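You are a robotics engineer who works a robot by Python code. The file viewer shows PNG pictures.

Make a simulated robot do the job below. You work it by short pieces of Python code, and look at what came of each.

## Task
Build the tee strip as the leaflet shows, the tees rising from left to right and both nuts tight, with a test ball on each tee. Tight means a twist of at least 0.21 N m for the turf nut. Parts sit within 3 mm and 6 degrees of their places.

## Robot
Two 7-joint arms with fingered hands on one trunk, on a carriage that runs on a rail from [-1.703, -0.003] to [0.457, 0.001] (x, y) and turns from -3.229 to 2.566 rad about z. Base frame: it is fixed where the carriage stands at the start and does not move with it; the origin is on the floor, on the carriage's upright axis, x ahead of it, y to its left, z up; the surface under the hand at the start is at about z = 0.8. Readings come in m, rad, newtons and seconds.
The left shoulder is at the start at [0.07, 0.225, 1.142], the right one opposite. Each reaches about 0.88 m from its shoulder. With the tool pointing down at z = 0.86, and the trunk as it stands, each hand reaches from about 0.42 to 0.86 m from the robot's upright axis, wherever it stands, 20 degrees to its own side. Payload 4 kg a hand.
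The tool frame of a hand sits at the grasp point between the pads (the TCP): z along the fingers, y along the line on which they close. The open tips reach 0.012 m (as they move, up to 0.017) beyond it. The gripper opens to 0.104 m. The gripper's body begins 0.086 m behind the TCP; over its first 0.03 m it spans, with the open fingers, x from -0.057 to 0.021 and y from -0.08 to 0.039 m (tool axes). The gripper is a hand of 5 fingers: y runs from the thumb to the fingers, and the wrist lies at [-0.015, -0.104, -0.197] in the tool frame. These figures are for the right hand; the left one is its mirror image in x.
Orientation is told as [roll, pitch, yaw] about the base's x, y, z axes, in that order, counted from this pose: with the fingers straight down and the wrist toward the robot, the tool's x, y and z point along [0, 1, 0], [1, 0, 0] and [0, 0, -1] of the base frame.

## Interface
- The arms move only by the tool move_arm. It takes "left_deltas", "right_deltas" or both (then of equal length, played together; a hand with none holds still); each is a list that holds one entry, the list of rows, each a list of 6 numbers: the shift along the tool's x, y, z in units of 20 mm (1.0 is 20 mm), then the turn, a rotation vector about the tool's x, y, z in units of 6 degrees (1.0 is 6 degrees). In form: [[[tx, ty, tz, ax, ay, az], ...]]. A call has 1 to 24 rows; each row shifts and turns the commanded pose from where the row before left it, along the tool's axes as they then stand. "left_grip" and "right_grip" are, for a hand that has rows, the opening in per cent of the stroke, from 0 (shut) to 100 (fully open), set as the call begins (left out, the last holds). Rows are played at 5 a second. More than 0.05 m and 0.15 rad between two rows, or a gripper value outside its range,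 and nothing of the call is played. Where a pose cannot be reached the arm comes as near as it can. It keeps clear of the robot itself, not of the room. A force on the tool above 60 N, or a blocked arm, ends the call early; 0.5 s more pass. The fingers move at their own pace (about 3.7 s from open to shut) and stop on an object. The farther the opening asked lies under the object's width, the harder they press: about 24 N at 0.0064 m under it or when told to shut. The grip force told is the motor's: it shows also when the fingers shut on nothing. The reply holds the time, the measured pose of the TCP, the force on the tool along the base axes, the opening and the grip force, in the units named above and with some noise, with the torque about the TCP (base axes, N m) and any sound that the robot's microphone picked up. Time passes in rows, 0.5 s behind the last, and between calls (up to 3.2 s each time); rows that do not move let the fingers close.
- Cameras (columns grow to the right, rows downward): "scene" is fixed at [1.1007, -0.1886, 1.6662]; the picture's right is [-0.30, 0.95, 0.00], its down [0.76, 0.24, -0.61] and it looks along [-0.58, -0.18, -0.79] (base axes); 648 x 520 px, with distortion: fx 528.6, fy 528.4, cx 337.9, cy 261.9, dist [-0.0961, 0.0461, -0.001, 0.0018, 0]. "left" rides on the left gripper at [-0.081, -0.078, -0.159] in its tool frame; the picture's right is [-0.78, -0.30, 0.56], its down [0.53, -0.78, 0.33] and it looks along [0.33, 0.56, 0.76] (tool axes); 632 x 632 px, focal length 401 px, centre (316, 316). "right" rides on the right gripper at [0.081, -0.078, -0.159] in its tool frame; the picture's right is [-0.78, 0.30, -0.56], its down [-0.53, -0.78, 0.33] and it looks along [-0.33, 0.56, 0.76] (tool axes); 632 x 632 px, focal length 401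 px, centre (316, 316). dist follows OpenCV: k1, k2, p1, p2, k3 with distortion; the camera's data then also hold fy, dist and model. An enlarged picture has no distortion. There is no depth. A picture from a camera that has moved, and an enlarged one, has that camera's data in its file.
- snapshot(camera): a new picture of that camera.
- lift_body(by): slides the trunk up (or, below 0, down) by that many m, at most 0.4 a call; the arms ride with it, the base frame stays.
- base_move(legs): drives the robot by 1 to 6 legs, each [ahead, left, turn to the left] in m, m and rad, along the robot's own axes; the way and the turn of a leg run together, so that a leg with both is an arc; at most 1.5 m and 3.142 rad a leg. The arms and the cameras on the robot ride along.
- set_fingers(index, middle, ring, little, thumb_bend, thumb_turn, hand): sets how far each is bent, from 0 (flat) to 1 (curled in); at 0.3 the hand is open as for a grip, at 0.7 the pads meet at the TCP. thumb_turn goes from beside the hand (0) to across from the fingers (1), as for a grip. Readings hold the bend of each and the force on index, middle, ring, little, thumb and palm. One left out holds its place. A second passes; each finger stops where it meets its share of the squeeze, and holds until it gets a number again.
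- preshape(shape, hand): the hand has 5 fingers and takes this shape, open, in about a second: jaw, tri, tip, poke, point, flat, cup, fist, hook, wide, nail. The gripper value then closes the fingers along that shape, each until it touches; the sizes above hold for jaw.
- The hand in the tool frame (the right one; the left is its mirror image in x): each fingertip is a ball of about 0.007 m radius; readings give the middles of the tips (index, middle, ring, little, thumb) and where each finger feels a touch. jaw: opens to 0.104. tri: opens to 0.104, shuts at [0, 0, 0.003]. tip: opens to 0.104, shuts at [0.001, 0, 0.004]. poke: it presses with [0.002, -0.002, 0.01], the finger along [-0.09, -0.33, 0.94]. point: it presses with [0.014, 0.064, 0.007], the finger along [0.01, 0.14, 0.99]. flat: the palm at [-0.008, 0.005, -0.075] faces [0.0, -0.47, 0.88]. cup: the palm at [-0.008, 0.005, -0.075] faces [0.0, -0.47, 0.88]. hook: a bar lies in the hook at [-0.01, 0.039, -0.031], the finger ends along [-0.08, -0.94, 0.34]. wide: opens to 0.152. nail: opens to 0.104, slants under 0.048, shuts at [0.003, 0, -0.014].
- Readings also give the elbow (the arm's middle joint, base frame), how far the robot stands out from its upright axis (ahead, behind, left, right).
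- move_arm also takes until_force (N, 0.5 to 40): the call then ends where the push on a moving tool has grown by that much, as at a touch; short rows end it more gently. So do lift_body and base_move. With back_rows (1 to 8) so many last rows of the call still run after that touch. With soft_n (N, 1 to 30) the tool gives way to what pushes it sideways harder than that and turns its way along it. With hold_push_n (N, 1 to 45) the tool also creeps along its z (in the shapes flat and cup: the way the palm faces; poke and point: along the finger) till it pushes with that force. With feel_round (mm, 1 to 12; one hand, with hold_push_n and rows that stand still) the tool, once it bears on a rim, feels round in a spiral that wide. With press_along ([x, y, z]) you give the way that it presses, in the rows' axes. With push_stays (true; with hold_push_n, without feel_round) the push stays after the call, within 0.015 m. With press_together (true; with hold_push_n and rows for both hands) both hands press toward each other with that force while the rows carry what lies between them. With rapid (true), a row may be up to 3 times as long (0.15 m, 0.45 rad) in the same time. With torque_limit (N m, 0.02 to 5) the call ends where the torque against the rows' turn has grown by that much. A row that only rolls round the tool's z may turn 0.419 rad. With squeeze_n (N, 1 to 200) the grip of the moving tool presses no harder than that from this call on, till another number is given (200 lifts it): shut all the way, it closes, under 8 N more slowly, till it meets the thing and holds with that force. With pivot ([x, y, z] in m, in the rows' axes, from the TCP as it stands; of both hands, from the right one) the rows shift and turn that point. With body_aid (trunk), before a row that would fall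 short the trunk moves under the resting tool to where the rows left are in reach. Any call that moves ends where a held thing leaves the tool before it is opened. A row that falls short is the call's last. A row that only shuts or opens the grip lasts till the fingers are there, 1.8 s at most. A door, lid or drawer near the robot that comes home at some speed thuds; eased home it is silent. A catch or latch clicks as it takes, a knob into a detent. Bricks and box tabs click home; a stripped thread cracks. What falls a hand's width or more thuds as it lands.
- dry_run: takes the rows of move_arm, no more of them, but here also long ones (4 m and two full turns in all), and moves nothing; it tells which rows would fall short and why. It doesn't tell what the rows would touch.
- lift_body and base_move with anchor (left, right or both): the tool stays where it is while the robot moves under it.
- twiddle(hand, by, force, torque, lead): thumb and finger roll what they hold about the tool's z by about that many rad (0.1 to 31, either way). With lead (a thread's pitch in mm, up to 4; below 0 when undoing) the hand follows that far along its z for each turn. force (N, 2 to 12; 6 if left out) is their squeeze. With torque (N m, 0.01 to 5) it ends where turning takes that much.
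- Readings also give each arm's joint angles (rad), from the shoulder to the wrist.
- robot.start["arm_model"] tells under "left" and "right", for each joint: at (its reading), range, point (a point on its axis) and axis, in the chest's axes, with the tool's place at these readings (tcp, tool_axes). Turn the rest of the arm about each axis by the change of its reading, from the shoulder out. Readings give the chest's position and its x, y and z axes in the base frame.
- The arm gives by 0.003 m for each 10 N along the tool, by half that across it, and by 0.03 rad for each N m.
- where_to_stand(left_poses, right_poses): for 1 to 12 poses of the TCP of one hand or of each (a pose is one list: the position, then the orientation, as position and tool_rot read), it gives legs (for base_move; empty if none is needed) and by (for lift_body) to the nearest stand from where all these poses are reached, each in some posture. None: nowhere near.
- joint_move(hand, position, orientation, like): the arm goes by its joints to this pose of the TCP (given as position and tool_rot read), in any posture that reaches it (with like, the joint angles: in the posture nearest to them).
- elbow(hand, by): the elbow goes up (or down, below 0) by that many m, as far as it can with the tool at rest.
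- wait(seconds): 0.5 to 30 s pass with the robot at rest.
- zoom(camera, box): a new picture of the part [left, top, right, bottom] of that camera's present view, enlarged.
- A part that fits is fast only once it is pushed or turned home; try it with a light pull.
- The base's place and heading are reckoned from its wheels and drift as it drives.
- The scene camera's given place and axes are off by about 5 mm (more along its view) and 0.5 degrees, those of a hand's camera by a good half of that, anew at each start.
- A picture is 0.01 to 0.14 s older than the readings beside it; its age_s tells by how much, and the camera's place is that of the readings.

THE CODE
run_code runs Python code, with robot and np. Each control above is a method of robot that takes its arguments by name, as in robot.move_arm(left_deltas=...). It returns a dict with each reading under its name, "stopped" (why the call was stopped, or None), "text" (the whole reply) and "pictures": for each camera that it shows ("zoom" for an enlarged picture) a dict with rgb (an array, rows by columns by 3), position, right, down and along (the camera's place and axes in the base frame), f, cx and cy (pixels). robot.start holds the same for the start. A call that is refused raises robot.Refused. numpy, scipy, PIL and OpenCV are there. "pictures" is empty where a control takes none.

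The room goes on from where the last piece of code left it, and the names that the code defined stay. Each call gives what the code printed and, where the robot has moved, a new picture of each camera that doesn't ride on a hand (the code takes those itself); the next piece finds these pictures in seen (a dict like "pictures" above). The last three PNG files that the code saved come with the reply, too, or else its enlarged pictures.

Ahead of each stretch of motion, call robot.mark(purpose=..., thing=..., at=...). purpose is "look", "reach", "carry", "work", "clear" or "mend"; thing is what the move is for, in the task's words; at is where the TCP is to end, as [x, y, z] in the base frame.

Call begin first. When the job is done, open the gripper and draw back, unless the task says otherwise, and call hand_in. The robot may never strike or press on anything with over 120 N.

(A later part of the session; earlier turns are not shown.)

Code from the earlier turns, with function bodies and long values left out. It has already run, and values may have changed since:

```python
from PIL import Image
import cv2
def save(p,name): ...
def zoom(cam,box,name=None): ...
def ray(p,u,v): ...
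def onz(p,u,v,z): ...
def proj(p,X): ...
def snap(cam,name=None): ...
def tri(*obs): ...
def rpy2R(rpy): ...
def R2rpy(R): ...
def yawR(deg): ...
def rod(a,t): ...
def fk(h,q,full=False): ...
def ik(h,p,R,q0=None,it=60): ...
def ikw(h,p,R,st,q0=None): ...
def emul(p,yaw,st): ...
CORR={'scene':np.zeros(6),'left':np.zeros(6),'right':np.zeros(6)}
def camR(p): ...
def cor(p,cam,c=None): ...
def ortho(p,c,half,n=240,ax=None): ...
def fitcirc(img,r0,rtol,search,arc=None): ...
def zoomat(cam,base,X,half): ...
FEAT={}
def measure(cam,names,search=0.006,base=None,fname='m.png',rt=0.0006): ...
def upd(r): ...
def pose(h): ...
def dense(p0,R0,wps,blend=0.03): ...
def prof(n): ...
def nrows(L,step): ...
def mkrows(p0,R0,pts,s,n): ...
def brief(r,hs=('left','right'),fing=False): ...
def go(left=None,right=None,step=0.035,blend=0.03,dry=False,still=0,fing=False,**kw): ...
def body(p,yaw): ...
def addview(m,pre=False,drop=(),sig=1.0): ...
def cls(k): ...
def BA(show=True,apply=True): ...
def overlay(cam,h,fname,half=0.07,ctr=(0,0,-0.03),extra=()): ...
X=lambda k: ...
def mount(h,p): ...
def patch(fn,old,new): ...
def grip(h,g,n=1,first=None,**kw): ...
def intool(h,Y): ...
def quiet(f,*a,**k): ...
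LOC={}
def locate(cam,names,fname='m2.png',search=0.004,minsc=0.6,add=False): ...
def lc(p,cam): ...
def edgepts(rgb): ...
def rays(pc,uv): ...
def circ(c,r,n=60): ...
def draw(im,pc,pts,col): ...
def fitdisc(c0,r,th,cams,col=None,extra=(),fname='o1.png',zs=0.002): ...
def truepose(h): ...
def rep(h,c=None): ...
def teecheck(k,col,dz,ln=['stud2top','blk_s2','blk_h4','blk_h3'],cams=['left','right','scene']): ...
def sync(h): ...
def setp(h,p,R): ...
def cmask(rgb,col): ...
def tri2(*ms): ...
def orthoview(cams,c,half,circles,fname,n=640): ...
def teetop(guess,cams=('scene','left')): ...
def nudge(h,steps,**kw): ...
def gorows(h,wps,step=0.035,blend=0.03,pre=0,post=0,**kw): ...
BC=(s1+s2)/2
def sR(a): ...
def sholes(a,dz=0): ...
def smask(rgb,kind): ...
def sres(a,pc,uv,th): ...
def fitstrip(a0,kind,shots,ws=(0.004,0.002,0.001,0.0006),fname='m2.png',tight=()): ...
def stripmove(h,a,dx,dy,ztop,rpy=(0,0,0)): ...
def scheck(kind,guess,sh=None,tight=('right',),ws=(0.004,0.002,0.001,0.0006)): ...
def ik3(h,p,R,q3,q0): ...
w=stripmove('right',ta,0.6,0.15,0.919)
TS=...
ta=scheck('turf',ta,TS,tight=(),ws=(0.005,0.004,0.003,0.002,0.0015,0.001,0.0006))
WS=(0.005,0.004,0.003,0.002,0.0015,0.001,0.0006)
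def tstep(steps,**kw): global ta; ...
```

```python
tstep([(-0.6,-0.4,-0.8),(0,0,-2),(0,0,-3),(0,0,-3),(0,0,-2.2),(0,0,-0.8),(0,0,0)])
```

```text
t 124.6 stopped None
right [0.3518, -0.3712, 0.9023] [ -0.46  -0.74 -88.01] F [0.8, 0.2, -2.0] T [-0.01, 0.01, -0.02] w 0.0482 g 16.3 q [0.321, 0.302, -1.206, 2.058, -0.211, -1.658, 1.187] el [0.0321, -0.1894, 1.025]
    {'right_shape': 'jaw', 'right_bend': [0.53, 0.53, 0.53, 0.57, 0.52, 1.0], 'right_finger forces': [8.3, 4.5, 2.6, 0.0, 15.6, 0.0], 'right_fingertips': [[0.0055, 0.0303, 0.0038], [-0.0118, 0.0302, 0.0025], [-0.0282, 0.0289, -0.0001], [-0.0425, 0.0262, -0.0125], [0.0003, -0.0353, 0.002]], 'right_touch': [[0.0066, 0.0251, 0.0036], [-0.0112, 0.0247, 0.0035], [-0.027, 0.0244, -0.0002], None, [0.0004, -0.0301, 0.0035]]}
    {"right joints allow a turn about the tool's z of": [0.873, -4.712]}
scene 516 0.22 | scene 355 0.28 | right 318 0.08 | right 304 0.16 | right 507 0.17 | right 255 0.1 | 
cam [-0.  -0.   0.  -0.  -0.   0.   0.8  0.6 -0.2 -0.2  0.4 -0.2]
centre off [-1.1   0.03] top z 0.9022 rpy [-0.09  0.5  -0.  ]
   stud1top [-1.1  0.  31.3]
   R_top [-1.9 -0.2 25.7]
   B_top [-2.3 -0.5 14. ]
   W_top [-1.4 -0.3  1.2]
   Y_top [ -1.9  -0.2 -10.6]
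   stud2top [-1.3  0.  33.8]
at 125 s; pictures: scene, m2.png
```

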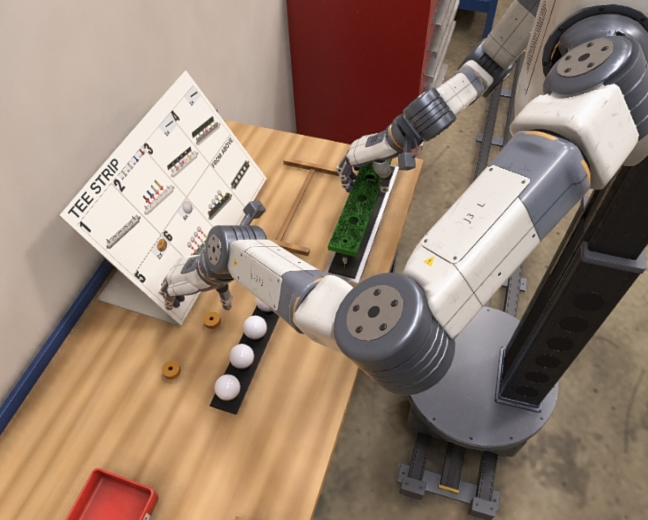

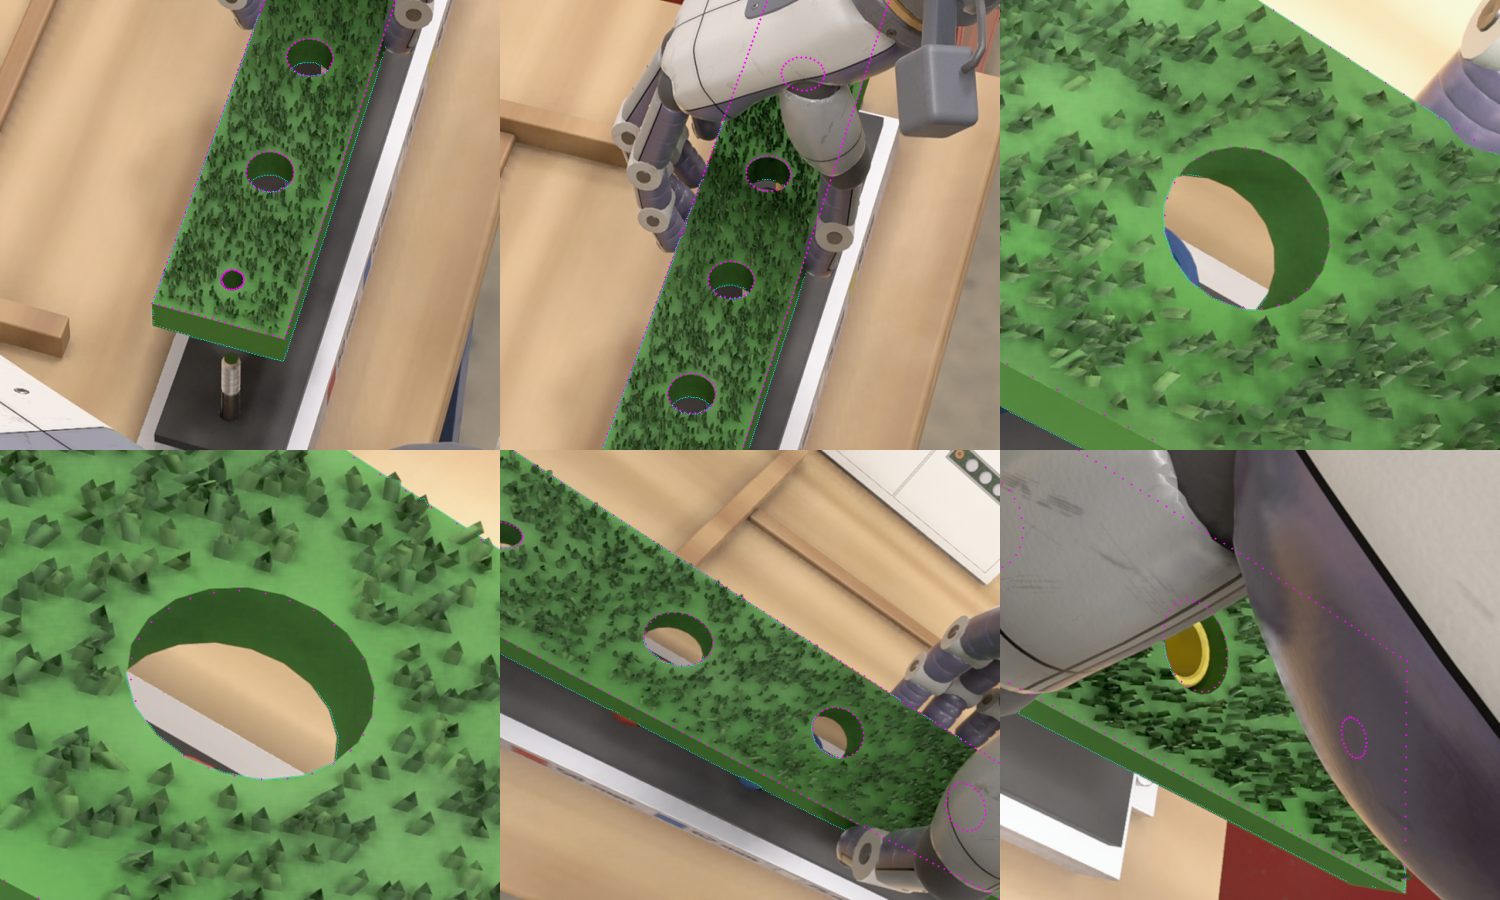

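```python
tstep([(1.2,0.1,0),(0,0,-1.2),(0,0,-2.6),(0,0,-3.2),(0,0,-3),(0,0,-2),(0,0,0)])
```

```text
t 126.5 stopped None
right [0.352, -0.3718, 0.8913] [ -0.57  -0.74 -88.01] F [0.4, -0.7, 4.7] T [-0.02, 0.26, 0.01] w 0.0482 g 16.2 q [0.312, 0.3, -1.21, 2.026, -0.223, -1.63, 1.194] el [0.0312, -0.1868, 1.0202]
    {'right_shape': 'jaw', 'right_bend': [0.53, 0.53, 0.53, 0.57, 0.52, 1.0], 'right_finger forces': [7.7, 4.7, 2.3, 3.6, 16.2, 0.0], 'right_fingertips': [[0.0055, 0.0303, 0.0038], [-0.0097, 0.0304, 0.0032], [-0.0282, 0.0289, -0.0001], [-0.0417, 0.0274, -0.0123], [0.0003, -0.0353, 0.002]], 'right_touch': [[0.0059, 0.0251, 0.0043], [-0.0102, 0.0248, 0.0028], [-0.027, 0.024, 0.0], [-0.0432, 0.0245, -0.0094], [-0.0001, -0.0312, 0.0034]]}
    {"right joints allow a turn about the tool's z of": [0.873, -4.712]}
scene 507 0.24 | scene 347 0.26 | right 340 0.12 | right 343 0.1 | right 515 0.2 | right 311 0.07 | 
cam [ 0.  -0.   0.  -0.   0.   0.   0.9  0.7 -0.3 -0.4  0.5 -0.1]
centre off [ 3.14 -0.27] top z 0.8933 rpy [ 0.22  9.03 -0.08]
   stud1top [-0.8 -0.4  0.6]
   R_top [-0.9 -0.5  3.1]
   B_top [-0.5 -0.8  0.6]
   W_top [ 1.1 -0.5 -3. ]
   Y_top [ 1.4 -0.3 -5.6]
   stud2top [ 2.7 -0.  47. ]
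at 127 s; pictures: scene, m2.png
```

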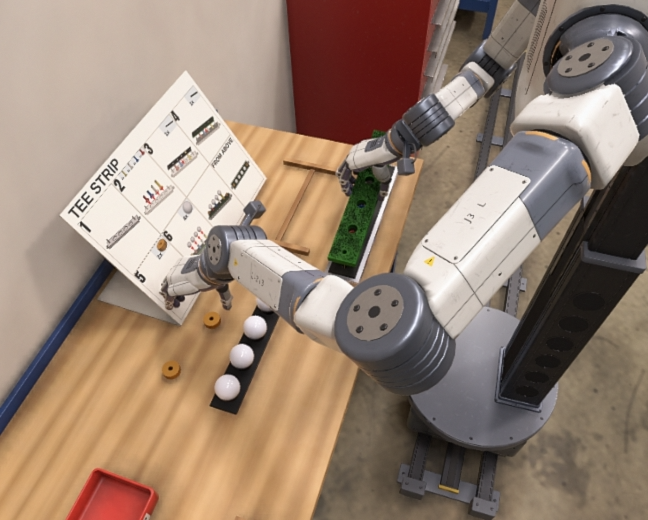

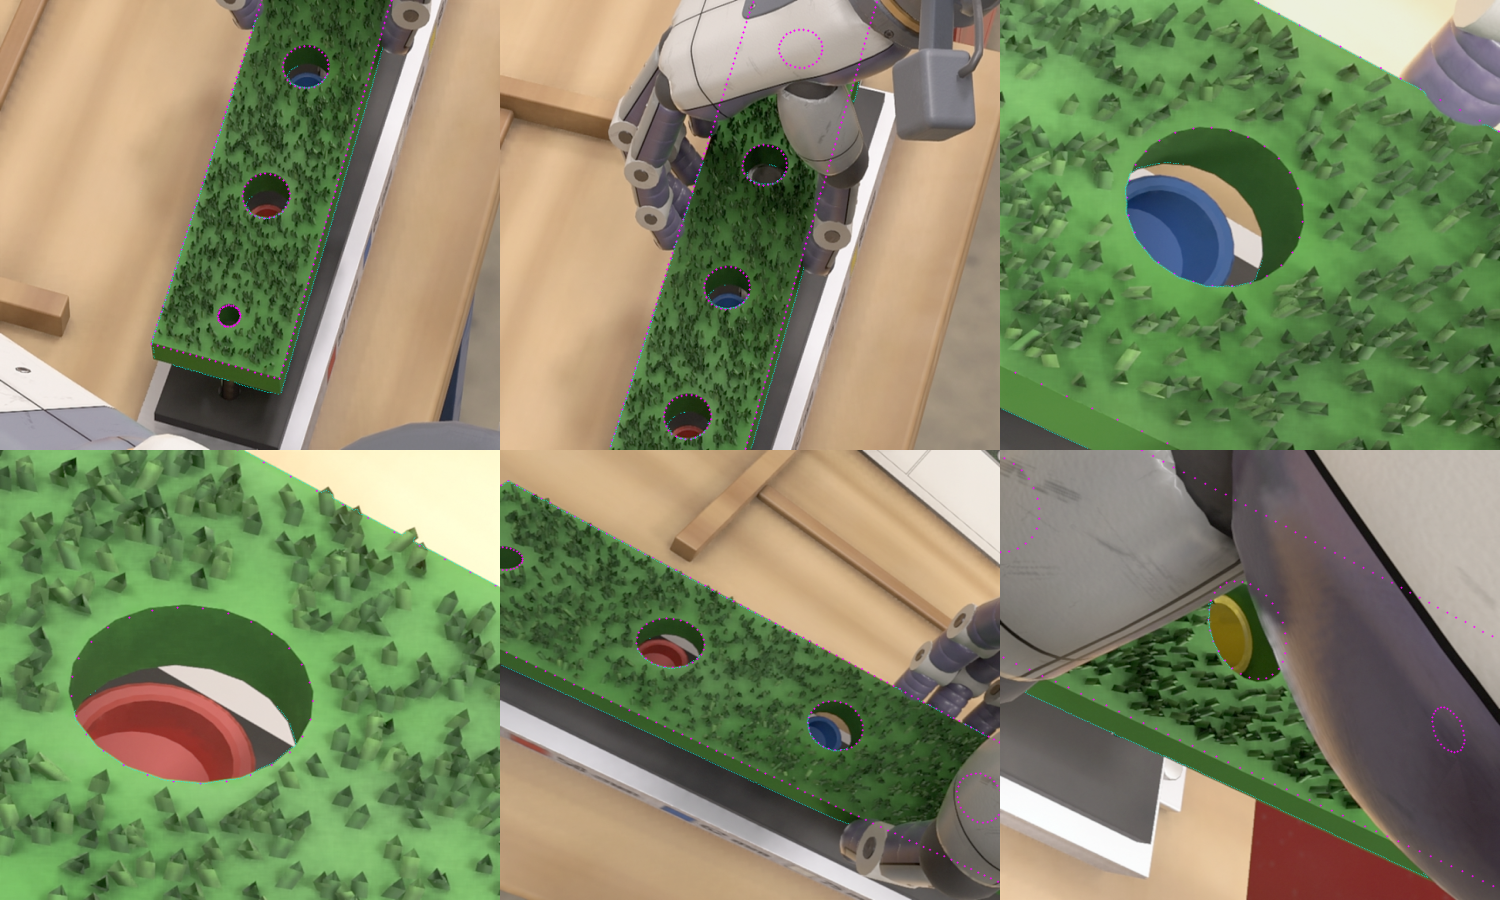

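```python
LOC['right']=CORR['right'].copy()
orthoview(['right','scene'],np.array([0.472,-0.465,0.8151]),0.02,[],'o1.png')
cc=X('B_top');hb=sholes(ta,-0.014)[2]
orthoview(['right'],cc,0.016,[(cc,0.009,(255,0,255)),(cc,0.00695,(255,0,255))],'o2.png')
cc=X('R_top')
orthoview(['right'],cc,0.016,[(cc,0.009,(255,0,255)),(cc,0.00695,(255,0,255))],'o3.png')
print(lc(snap('right'),'right')['position'])
```

```text
px/mm 16.0
px/mm 20.0
px/mm 20.0
[ 0.4338 -0.2898  1.0465]
at 127 s; pictures: o1.png, o2.png, o3.png
```

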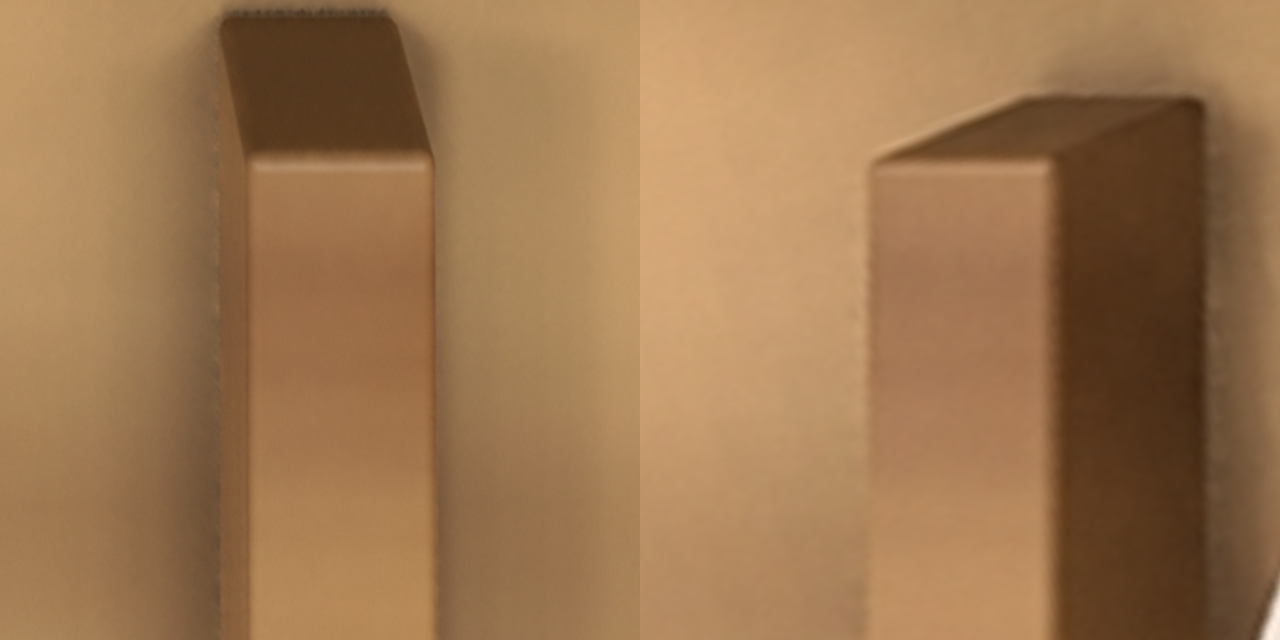

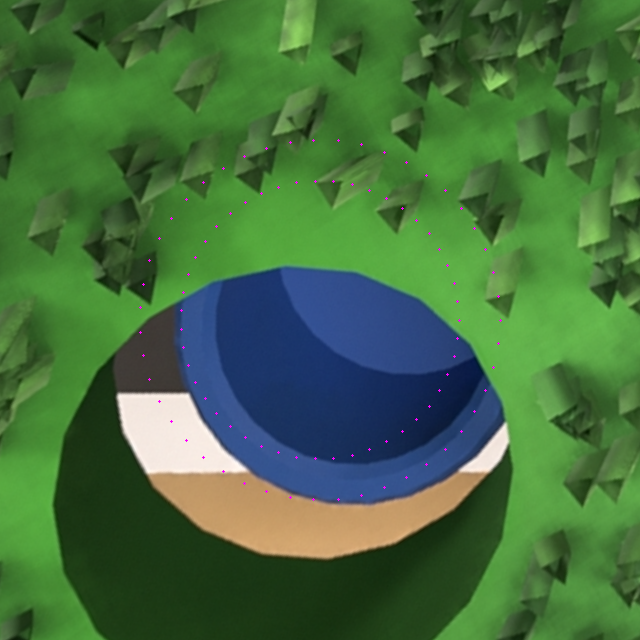

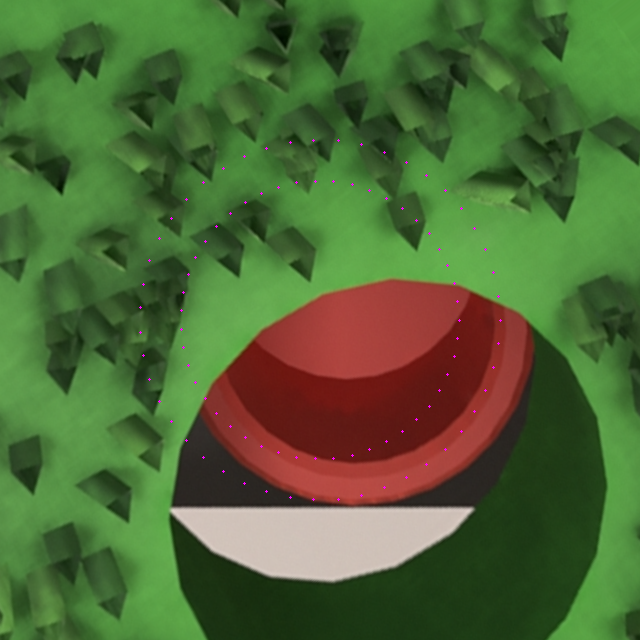

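```python
robot.mark(purpose='mend',thing='turf strip',at=[0.351,-0.3718,0.896])
# rack bar end as a fixed mark for the right camera
zr=zoomat('right',snap('right'),[0.472,-0.46,0.8151],0.02);pc=cor(zr,'right');pc['position']=pc['position']+[-0.0017,0.0001,0]
REFBAR=ortho(pc,np.array([0.472,-0.46,0.8151]),0.016,320)[0]
def barloc():
    z=zoomat('right',snap('right'),[0.472,-0.46,0.8151],0.02);im=ortho(cor(z,'right'),np.array([0.472,-0.46,0.8151]),0.016,320)[0]
    mt=cv2.matchTemplate(im,REFBAR[70:250,70:250],cv2.TM_CCOEFF_NORMED);_,sc,_,l=cv2.minMaxLoc(mt)
    d=-np.array([(l[0]-70)*1e-4,-(l[1]-70)*1e-4,0]);print('bar shift',d*1e3,round(sc,3));LOC['right']=CORR['right']+np.r_[camR(z).T@d,0,0,0];return sc
def tstep(steps,dg=(0,0,0),**kw):
    global ta
    r=nudge('right',steps,**kw);g=ta.copy();g[:3]+=np.array(dg)*1e-3
    for s in steps:
        g[:3]+=np.array(s[:3])*1e-3
        if len(s)>3: g[3:]+=np.radians(s[3:])
    ok=barloc()>0.85
    ta=scheck('turf',g,TS,tight=('right',) if ok else (),ws=WS)
tstep([(-0.2,0,1.4,0,-1.0,0),(-0.4,0,1.6,0,-2,0),(-0.4,0,1.2,0,-2,0),(-0.3,0,0.9,0,-1.5,0),(0,0,0),(0,0,0)])
```

```text
t 127.8 stopped None
right [0.3521, -0.3733, 0.8953] [  5.96  -0.74 -87.95] F [-0.6, -0.5, 5.5] T [0.01, 0.29, 0.02] w 0.0482 g 16.3 q [0.291, 0.363, -1.178, 2.077, -0.178, -1.525, 1.246] el [0.0092, -0.1806, 1.0254]
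    {'right_shape': 'jaw', 'right_bend': [0.53, 0.53, 0.53, 0.57, 0.52, 1.0], 'right_finger forces': [8.0, 4.7, 2.1, 3.6, 16.2, 0.1], 'right_fingertips': [[0.0055, 0.0303, 0.0038], [-0.0097, 0.0304, 0.0032], [-0.0282, 0.0289, -0.0001], [-0.0417, 0.0274, -0.0123], [0.0003, -0.0353, 0.002]], 'right_touch': [[0.0061, 0.025, 0.0035], [-0.01, 0.0247, 0.003], [-0.0271, 0.0244, 0.0], [-0.0428, 0.0234, -0.0098], [0.0005, -0.0308, 0.0032]]}
    {'left_mean force': [0.21, -0.07, 0.07], 'right_mean force': [0.11, 0.3, 5.01], "right joints allow a turn about the tool's z of": [0.873, -4.887]}
bar shift [ 1.   0.7 -0. ] 0.973
scene 501 0.32 | scene 364 0.29 | right 360 0.09 | right 282 0.14 | right 555 0.14 | right 282 0.12 | 
cam [ 0.  0.  0.  0.  0.  0.  0. -0.  0.  0.  0.  0.]
centre off [1.62 0.25] top z 0.8988 rpy [ 0.35  3.04 -0.2 ]
   stud1top [ 0.8 -0.2 21.3]
   R_top [ 0.1 -0.2 18.2]
   B_top [-0.2 -0.3  9.2]
   W_top [ 0.7  0.1 -0.9]
   Y_top [ 0.3  0.5 -9.9]
   stud2top [ 1.   0.9 37. ]
at 128 s; pictures: scene, m2.png
```

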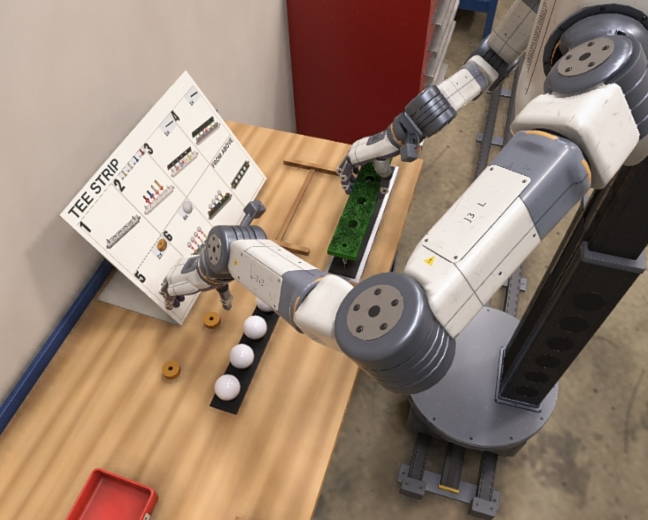

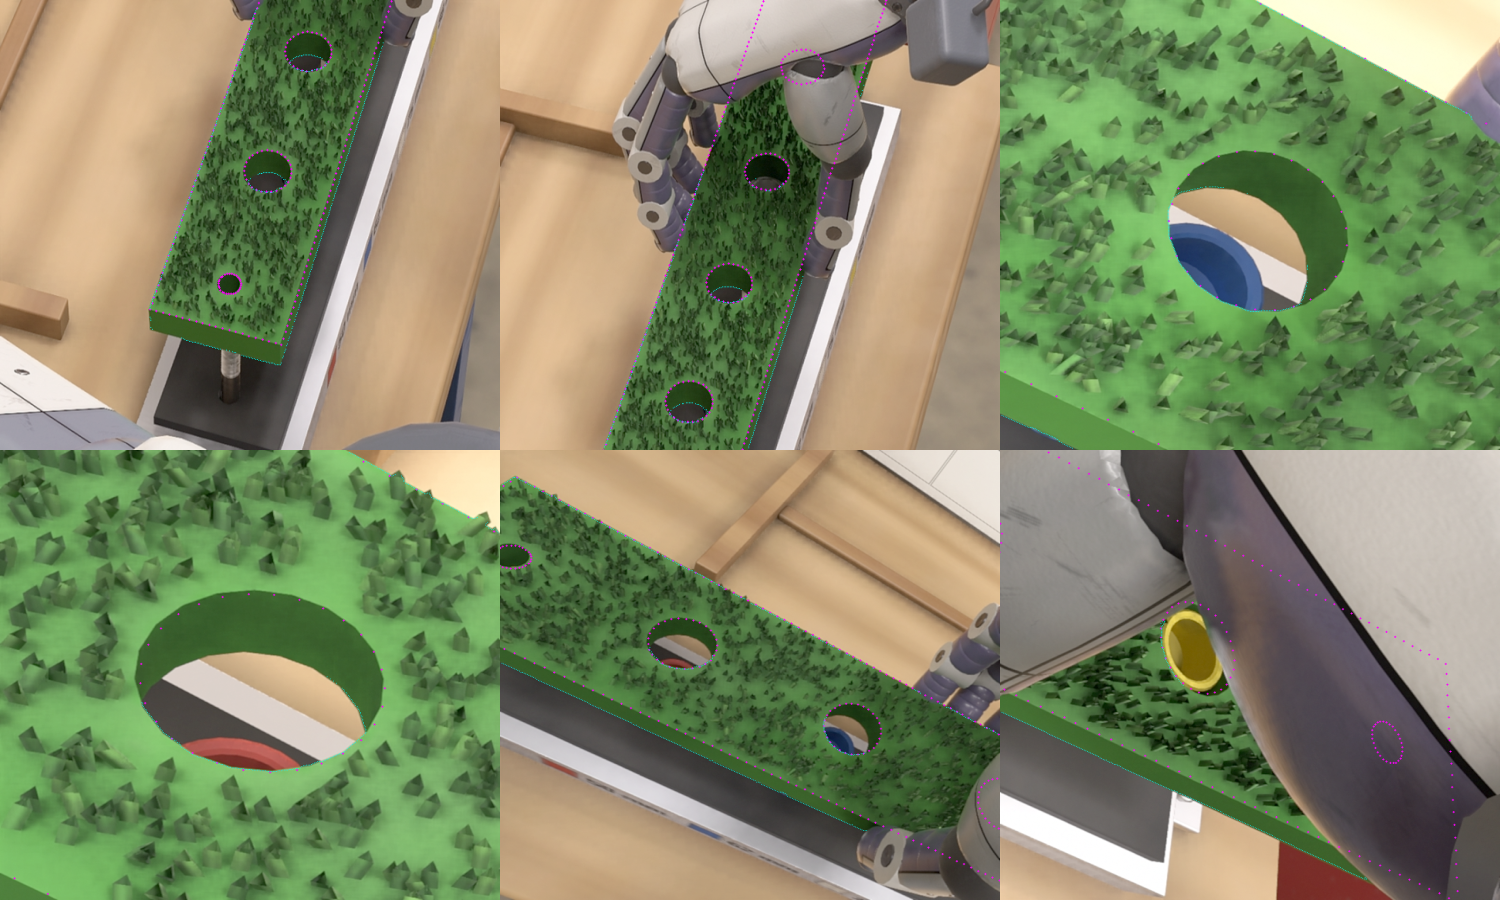

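```python
def peek(k,i,fname='o1.png'):
    cc=X(k);hb=sholes(ta,-0.014)[i]
    orthoview(['scene'],cc+[-0.005,0,0],0.02,[(cc,0.009,(255,0,255)),(cc,0.00695,(255,0,255)),(hb,0.01,(0,255,255))],fname,800)
    im=np.array(Image.open(fname));Image.fromarray((255*(im/255.)**0.55).astype(np.uint8)).save(fname)
peek('W_top',3)
```

```text
px/mm 20.0
at 128 s; pictures: o1.png
```

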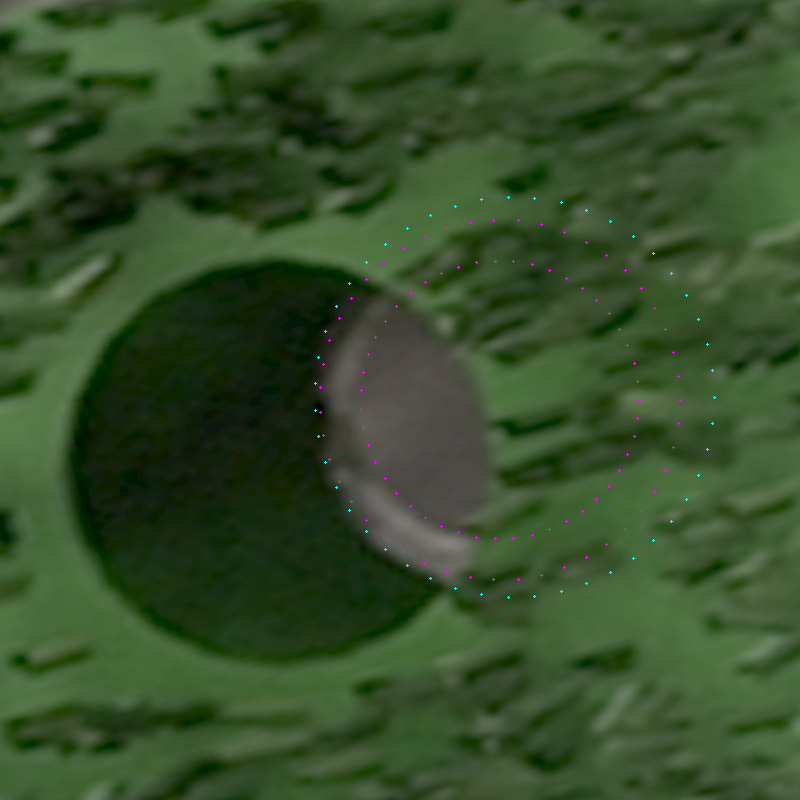

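```python
tstep([(-0.2,0,1.9,0,-1.3,0),(-0.6,0,1.9,0,-1.2,0),(-0.3,0,0.2),(0,0,0),(0,0,0)],dg=(0,0,-2))
peek('W_top',3)
```

```text
t 128.9 stopped None
right [0.3503, -0.3724, 0.8998] [  8.59  -0.92 -88.01] F [1.0, 0.6, 3.6] T [0.01, 0.12, 0.0] w 0.0482 g 15.7 q [0.278, 0.393, -1.161, 2.101, -0.162, -1.48, 1.264] el [-0.0002, -0.1754, 1.0271]
    {'right_shape': 'jaw', 'right_bend': [0.53, 0.53, 0.53, 0.57, 0.52, 1.0], 'right_finger forces': [8.0, 4.7, 2.2, 2.1, 16.0, 0.0], 'right_fingertips': [[0.0055, 0.0303, 0.0038], [-0.0097, 0.0304, 0.0032], [-0.0282, 0.0289, -0.0001], [-0.0417, 0.0274, -0.0123], [0.0003, -0.0353, 0.002]], 'right_touch': [[0.0058, 0.0248, 0.0036], [-0.0099, 0.0247, 0.0027], [-0.028, 0.024, -0.0002], [-0.0433, 0.024, -0.0086], [-0.0002, -0.0308, 0.0038]]}
    {'left_mean force': [-0.34, -0.35, 0.13], 'right_mean force': [0.45, -0.32, 2.89], "right joints allow a turn about the tool's z of": [1.047, -1.571]}
bar shift [-0.1  3.4 -0. ] 0.609
scene 484 0.25 | scene 375 0.3 | right 338 0.18 | right 246 0.11 | right 570 0.2 | right 276 0.11 | 
cam [ 0.   0.  -0.   0.  -0.   0.   0.5  0.7 -0.4 -0.4  0.2 -0.1]
centre off [-0.17  0.12] top z 0.9016 rpy [ 0.94 -1.05 -0.19]
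   stud1top [ 0.1 -0.1 34.7]
   R_top [-0.6 -0.1 27.6]
   B_top [-1.  -0.3 14.2]
   W_top [-0.1  0.1 -0.3]
   Y_top [ -0.6   0.5 -13.7]
   stud2top [ 0.   0.8 29.2]
px/mm 20.0
at 129 s; pictures: scene, m2.png, o1.png
```

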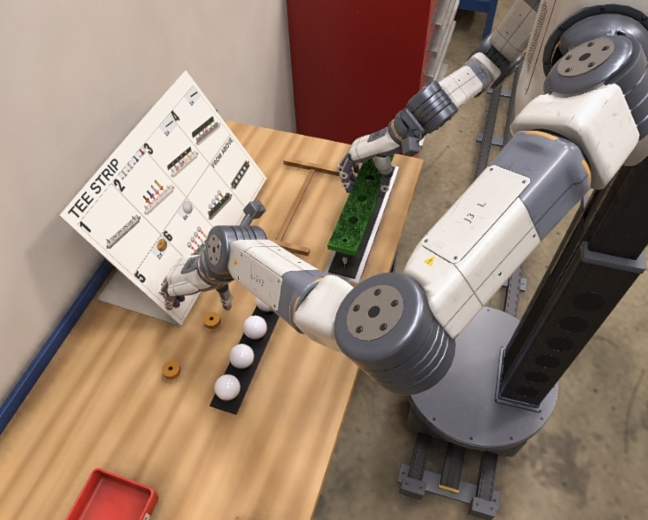

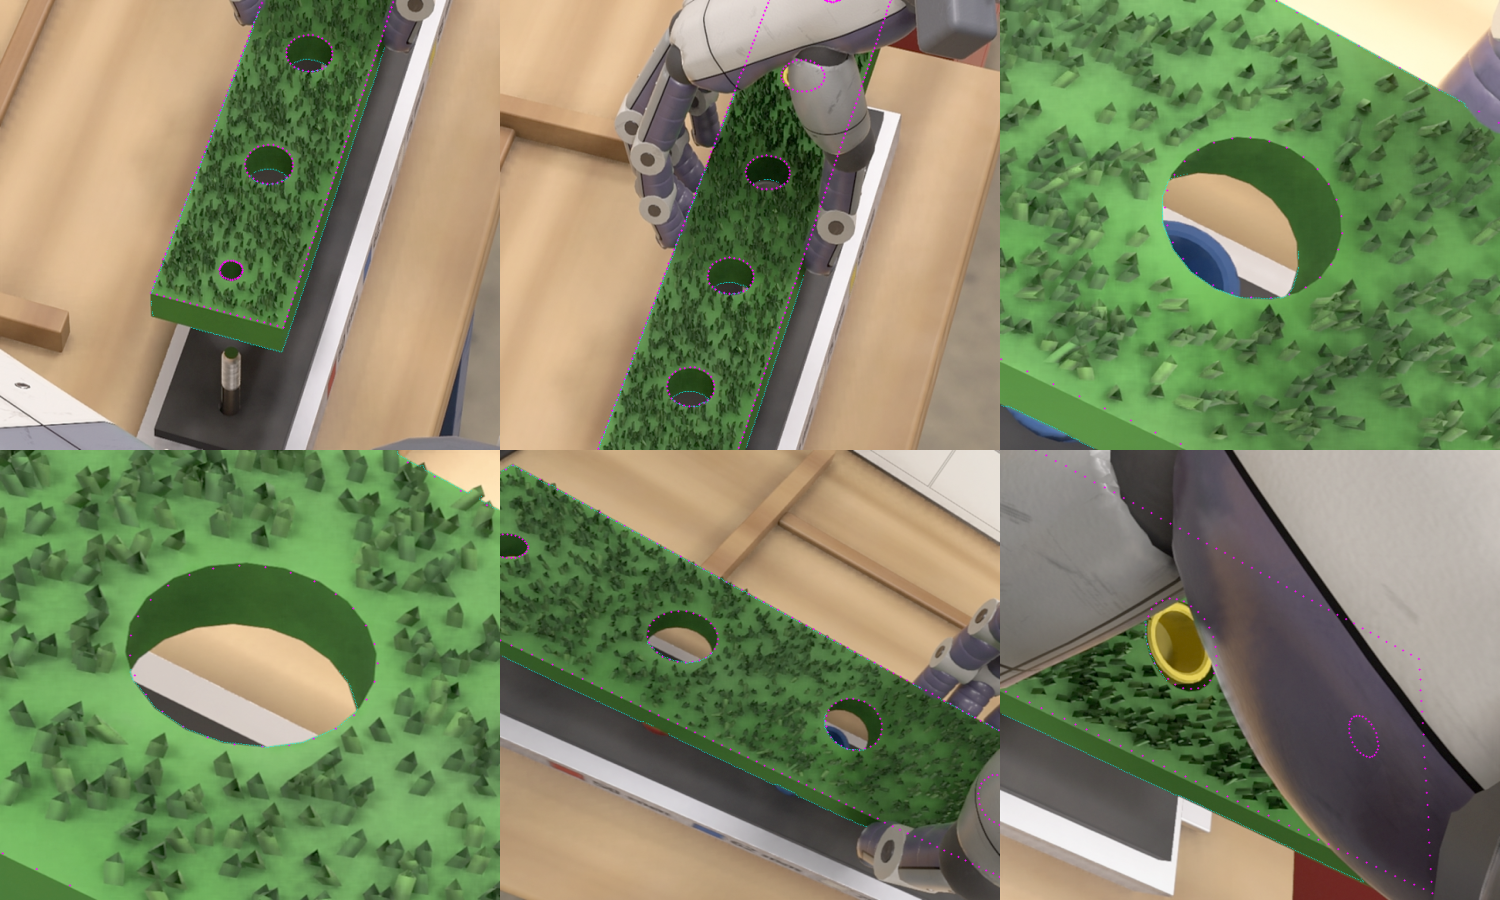

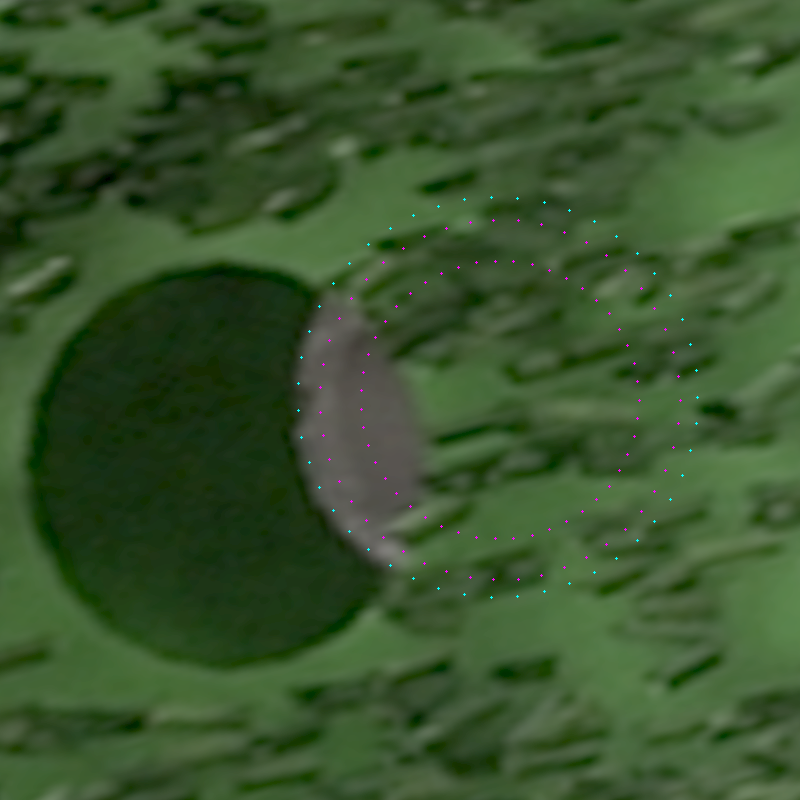

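```python
tstep([(0,0,1.8),(0,0,1.9),(0,0,0),(0,0,0)],dg=(0,0,-1))
peek('W_top',3)
```

```text
t 129.8 stopped None
right [0.3505, -0.3712, 0.9005] [  8.71  -0.92 -88.01] F [0.6, 0.9, -0.4] T [0.02, 0.03, -0.02] w 0.0482 g 16.6 q [0.278, 0.391, -1.157, 2.108, -0.161, -1.487, 1.262] el [-0.0002, -0.1754, 1.0271]
    {'right_shape': 'jaw', 'right_bend': [0.53, 0.53, 0.53, 0.57, 0.52, 1.0], 'right_finger forces': [8.2, 5.0, 2.2, 0.1, 15.5, 0.0], 'right_fingertips': [[0.0055, 0.0303, 0.0038], [-0.0097, 0.0304, 0.0032], [-0.028, 0.029, 0.0001], [-0.0437, 0.0269, -0.0122], [0.0003, -0.0353, 0.002]], 'right_touch': [[0.0057, 0.025, 0.004], [-0.0102, 0.0246, 0.0032], [-0.028, 0.0239, 0.0002], None, [-0.0001, -0.0312, 0.0033]]}
    {'left_mean force': [-0.12, 0.45, -0.15], 'right_mean force': [0.29, 0.04, -0.29], "right joints allow a turn about the tool's z of": [1.047, -1.571]}
bar shift [-0.  7. -0.] 0.625
scene 460 0.21 | scene 334 0.23 | right 340 0.2 | right 287 0.15 | right 544 0.21 | right 238 0.15 | 
cam [ 0.   0.  -0.  -0.  -0.   0.   1.1  0.  -0.2 -0.   0.5  0.1]
centre off [-1.31  0.06] top z 0.9026 rpy [ 0.4  -4.04  0.41]
   stud1top [-0.6  1.2 43.4]
   R_top [-1.2  0.7 33.5]
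   B_top [-1.5 -0.1 16.9]
   W_top [-0.4 -0.4 -0.9]
   Y_top [ -0.8  -0.7 -17.5]
   stud2top [-0.  -0.9 22.5]
px/mm 20.0
at 130 s; pictures: scene, m2.png, o1.png
```

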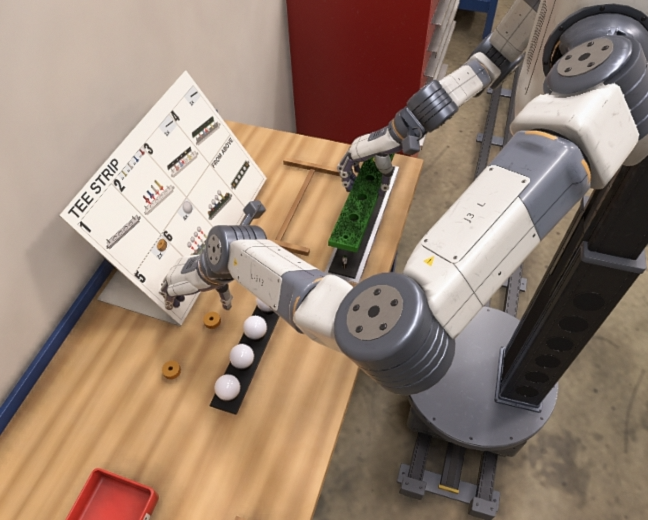

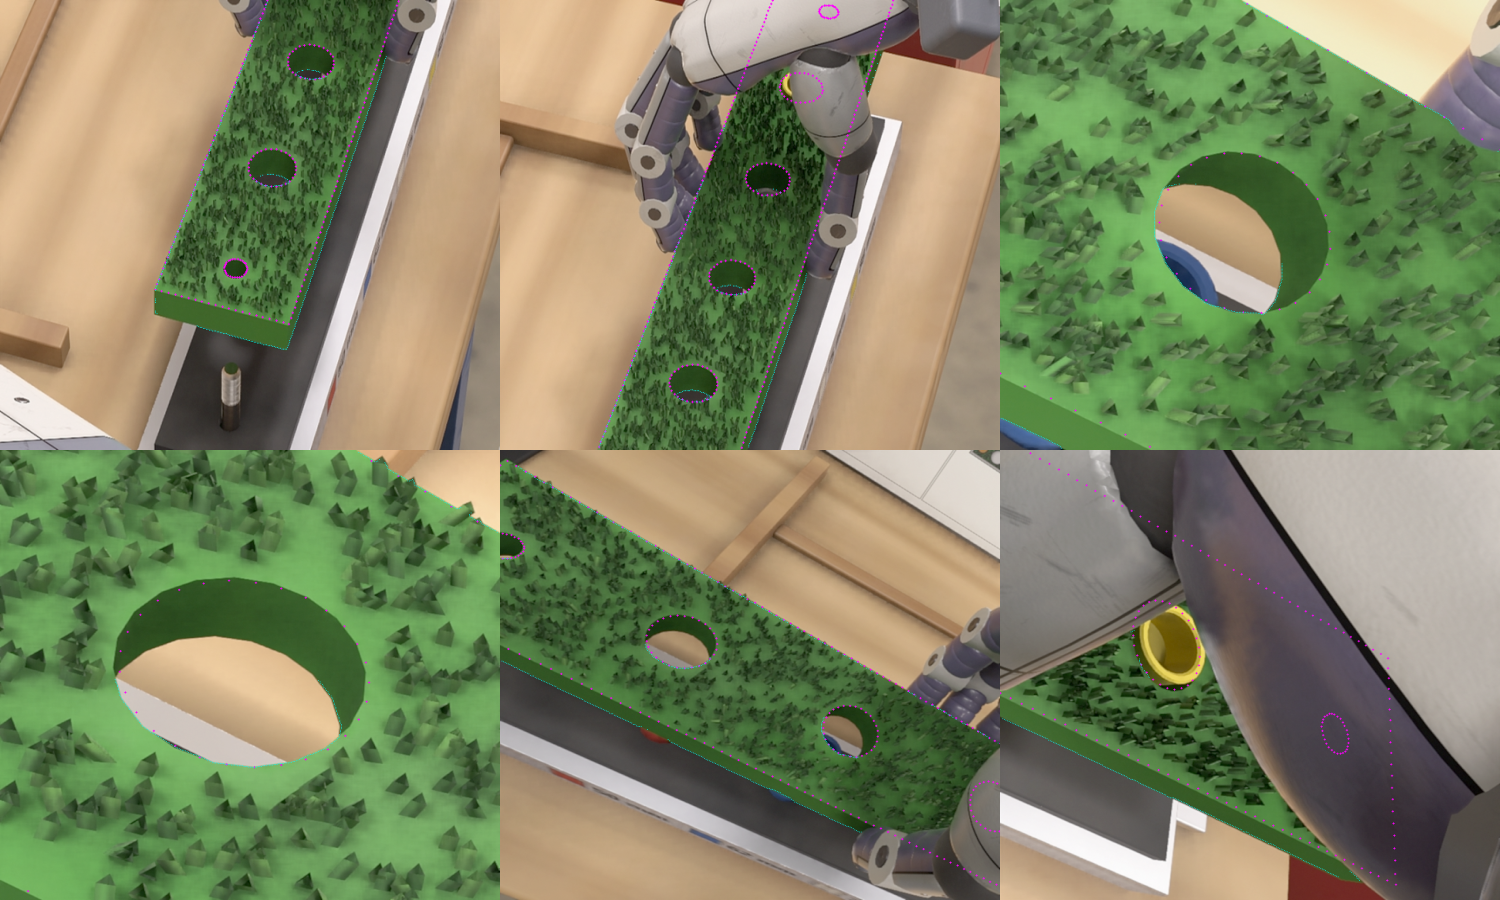

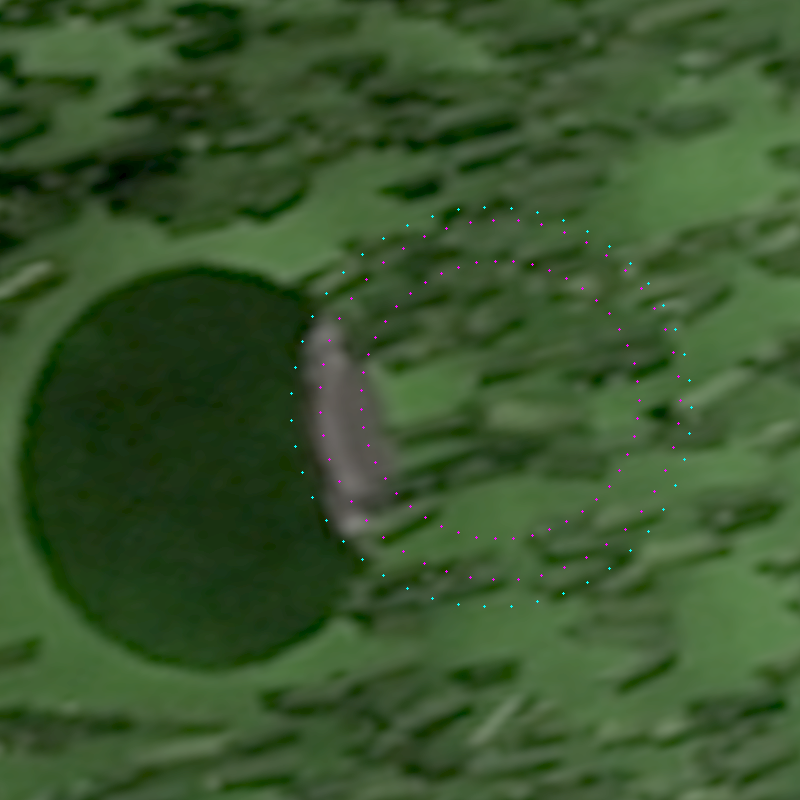

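```python
tstep([(0,0,0.3,0,1.6,0),(0,0,0.2,0,1.8,0),(0.5,0.1,0,0,1.4,0),(0,0,0),(0,0,0)])
peek('W_top',3)
LOC['right']=CORR['right'].copy()
orthoview(['right'],np.array([0.472,-0.475,0.8151]),0.02,[],'o2.png')
```

```text
t 130.9 stopped None
right [0.3506, -0.3711, 0.9039] [  4.01  -0.8  -87.83] F [0.1, 0.0, -1.4] T [-0.04, -0.01, -0.01] w 0.048 g 16.1 q [0.298, 0.346, -1.182, 2.087, -0.187, -1.58, 1.222] el [0.0186, -0.1825, 1.0244]
    {'right_shape': 'jaw', 'right_bend': [0.53, 0.53, 0.53, 0.58, 0.52, 1.0], 'right_finger forces': [8.2, 4.9, 2.5, 0.0, 15.6, 0.1], 'right_fingertips': [[0.0055, 0.0303, 0.0038], [-0.0097, 0.0304, 0.0032], [-0.028, 0.029, 0.0001], [-0.0437, 0.0269, -0.0122], [0.0003, -0.0353, 0.002]], 'right_touch': [[0.006, 0.0252, 0.004], [-0.0101, 0.0257, 0.0035], [-0.028, 0.0254, -0.0001], None, [0.0, -0.0317, 0.0028]]}
    {'left_mean force': [0.11, -0.02, -0.2], 'right_mean force': [0.29, -0.07, -1.4], "right joints allow a turn about the tool's z of": [0.873, -4.887]}
bar shift [-6.1  2.  -0. ] 0.679
scene 496 0.23 | scene 334 0.25 | right 326 0.07 | right 288 0.14 | right 567 0.16 | right 265 0.12 | 
cam [-0.   0.  -0.   0.  -0.  -0.   0.7  0.4 -0.2 -0.1  0.3 -0.1]
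centre off [-1.11  0.35] top z 0.9037 rpy [-0.25 -0.27  0.84]
   stud1top [-1.   2.5 34.7]
   R_top [-1.7  1.5 28.4]
   B_top [-2.1  0.2 15.9]
   W_top [-1.2 -0.5  2.2]
   Y_top [ -1.7  -1.2 -10.4]
   stud2top [-1.1 -1.9 33.3]
px/mm 20.0
px/mm 16.0
at 131 s; pictures: scene, m2.png, o1.png, o2.png
```

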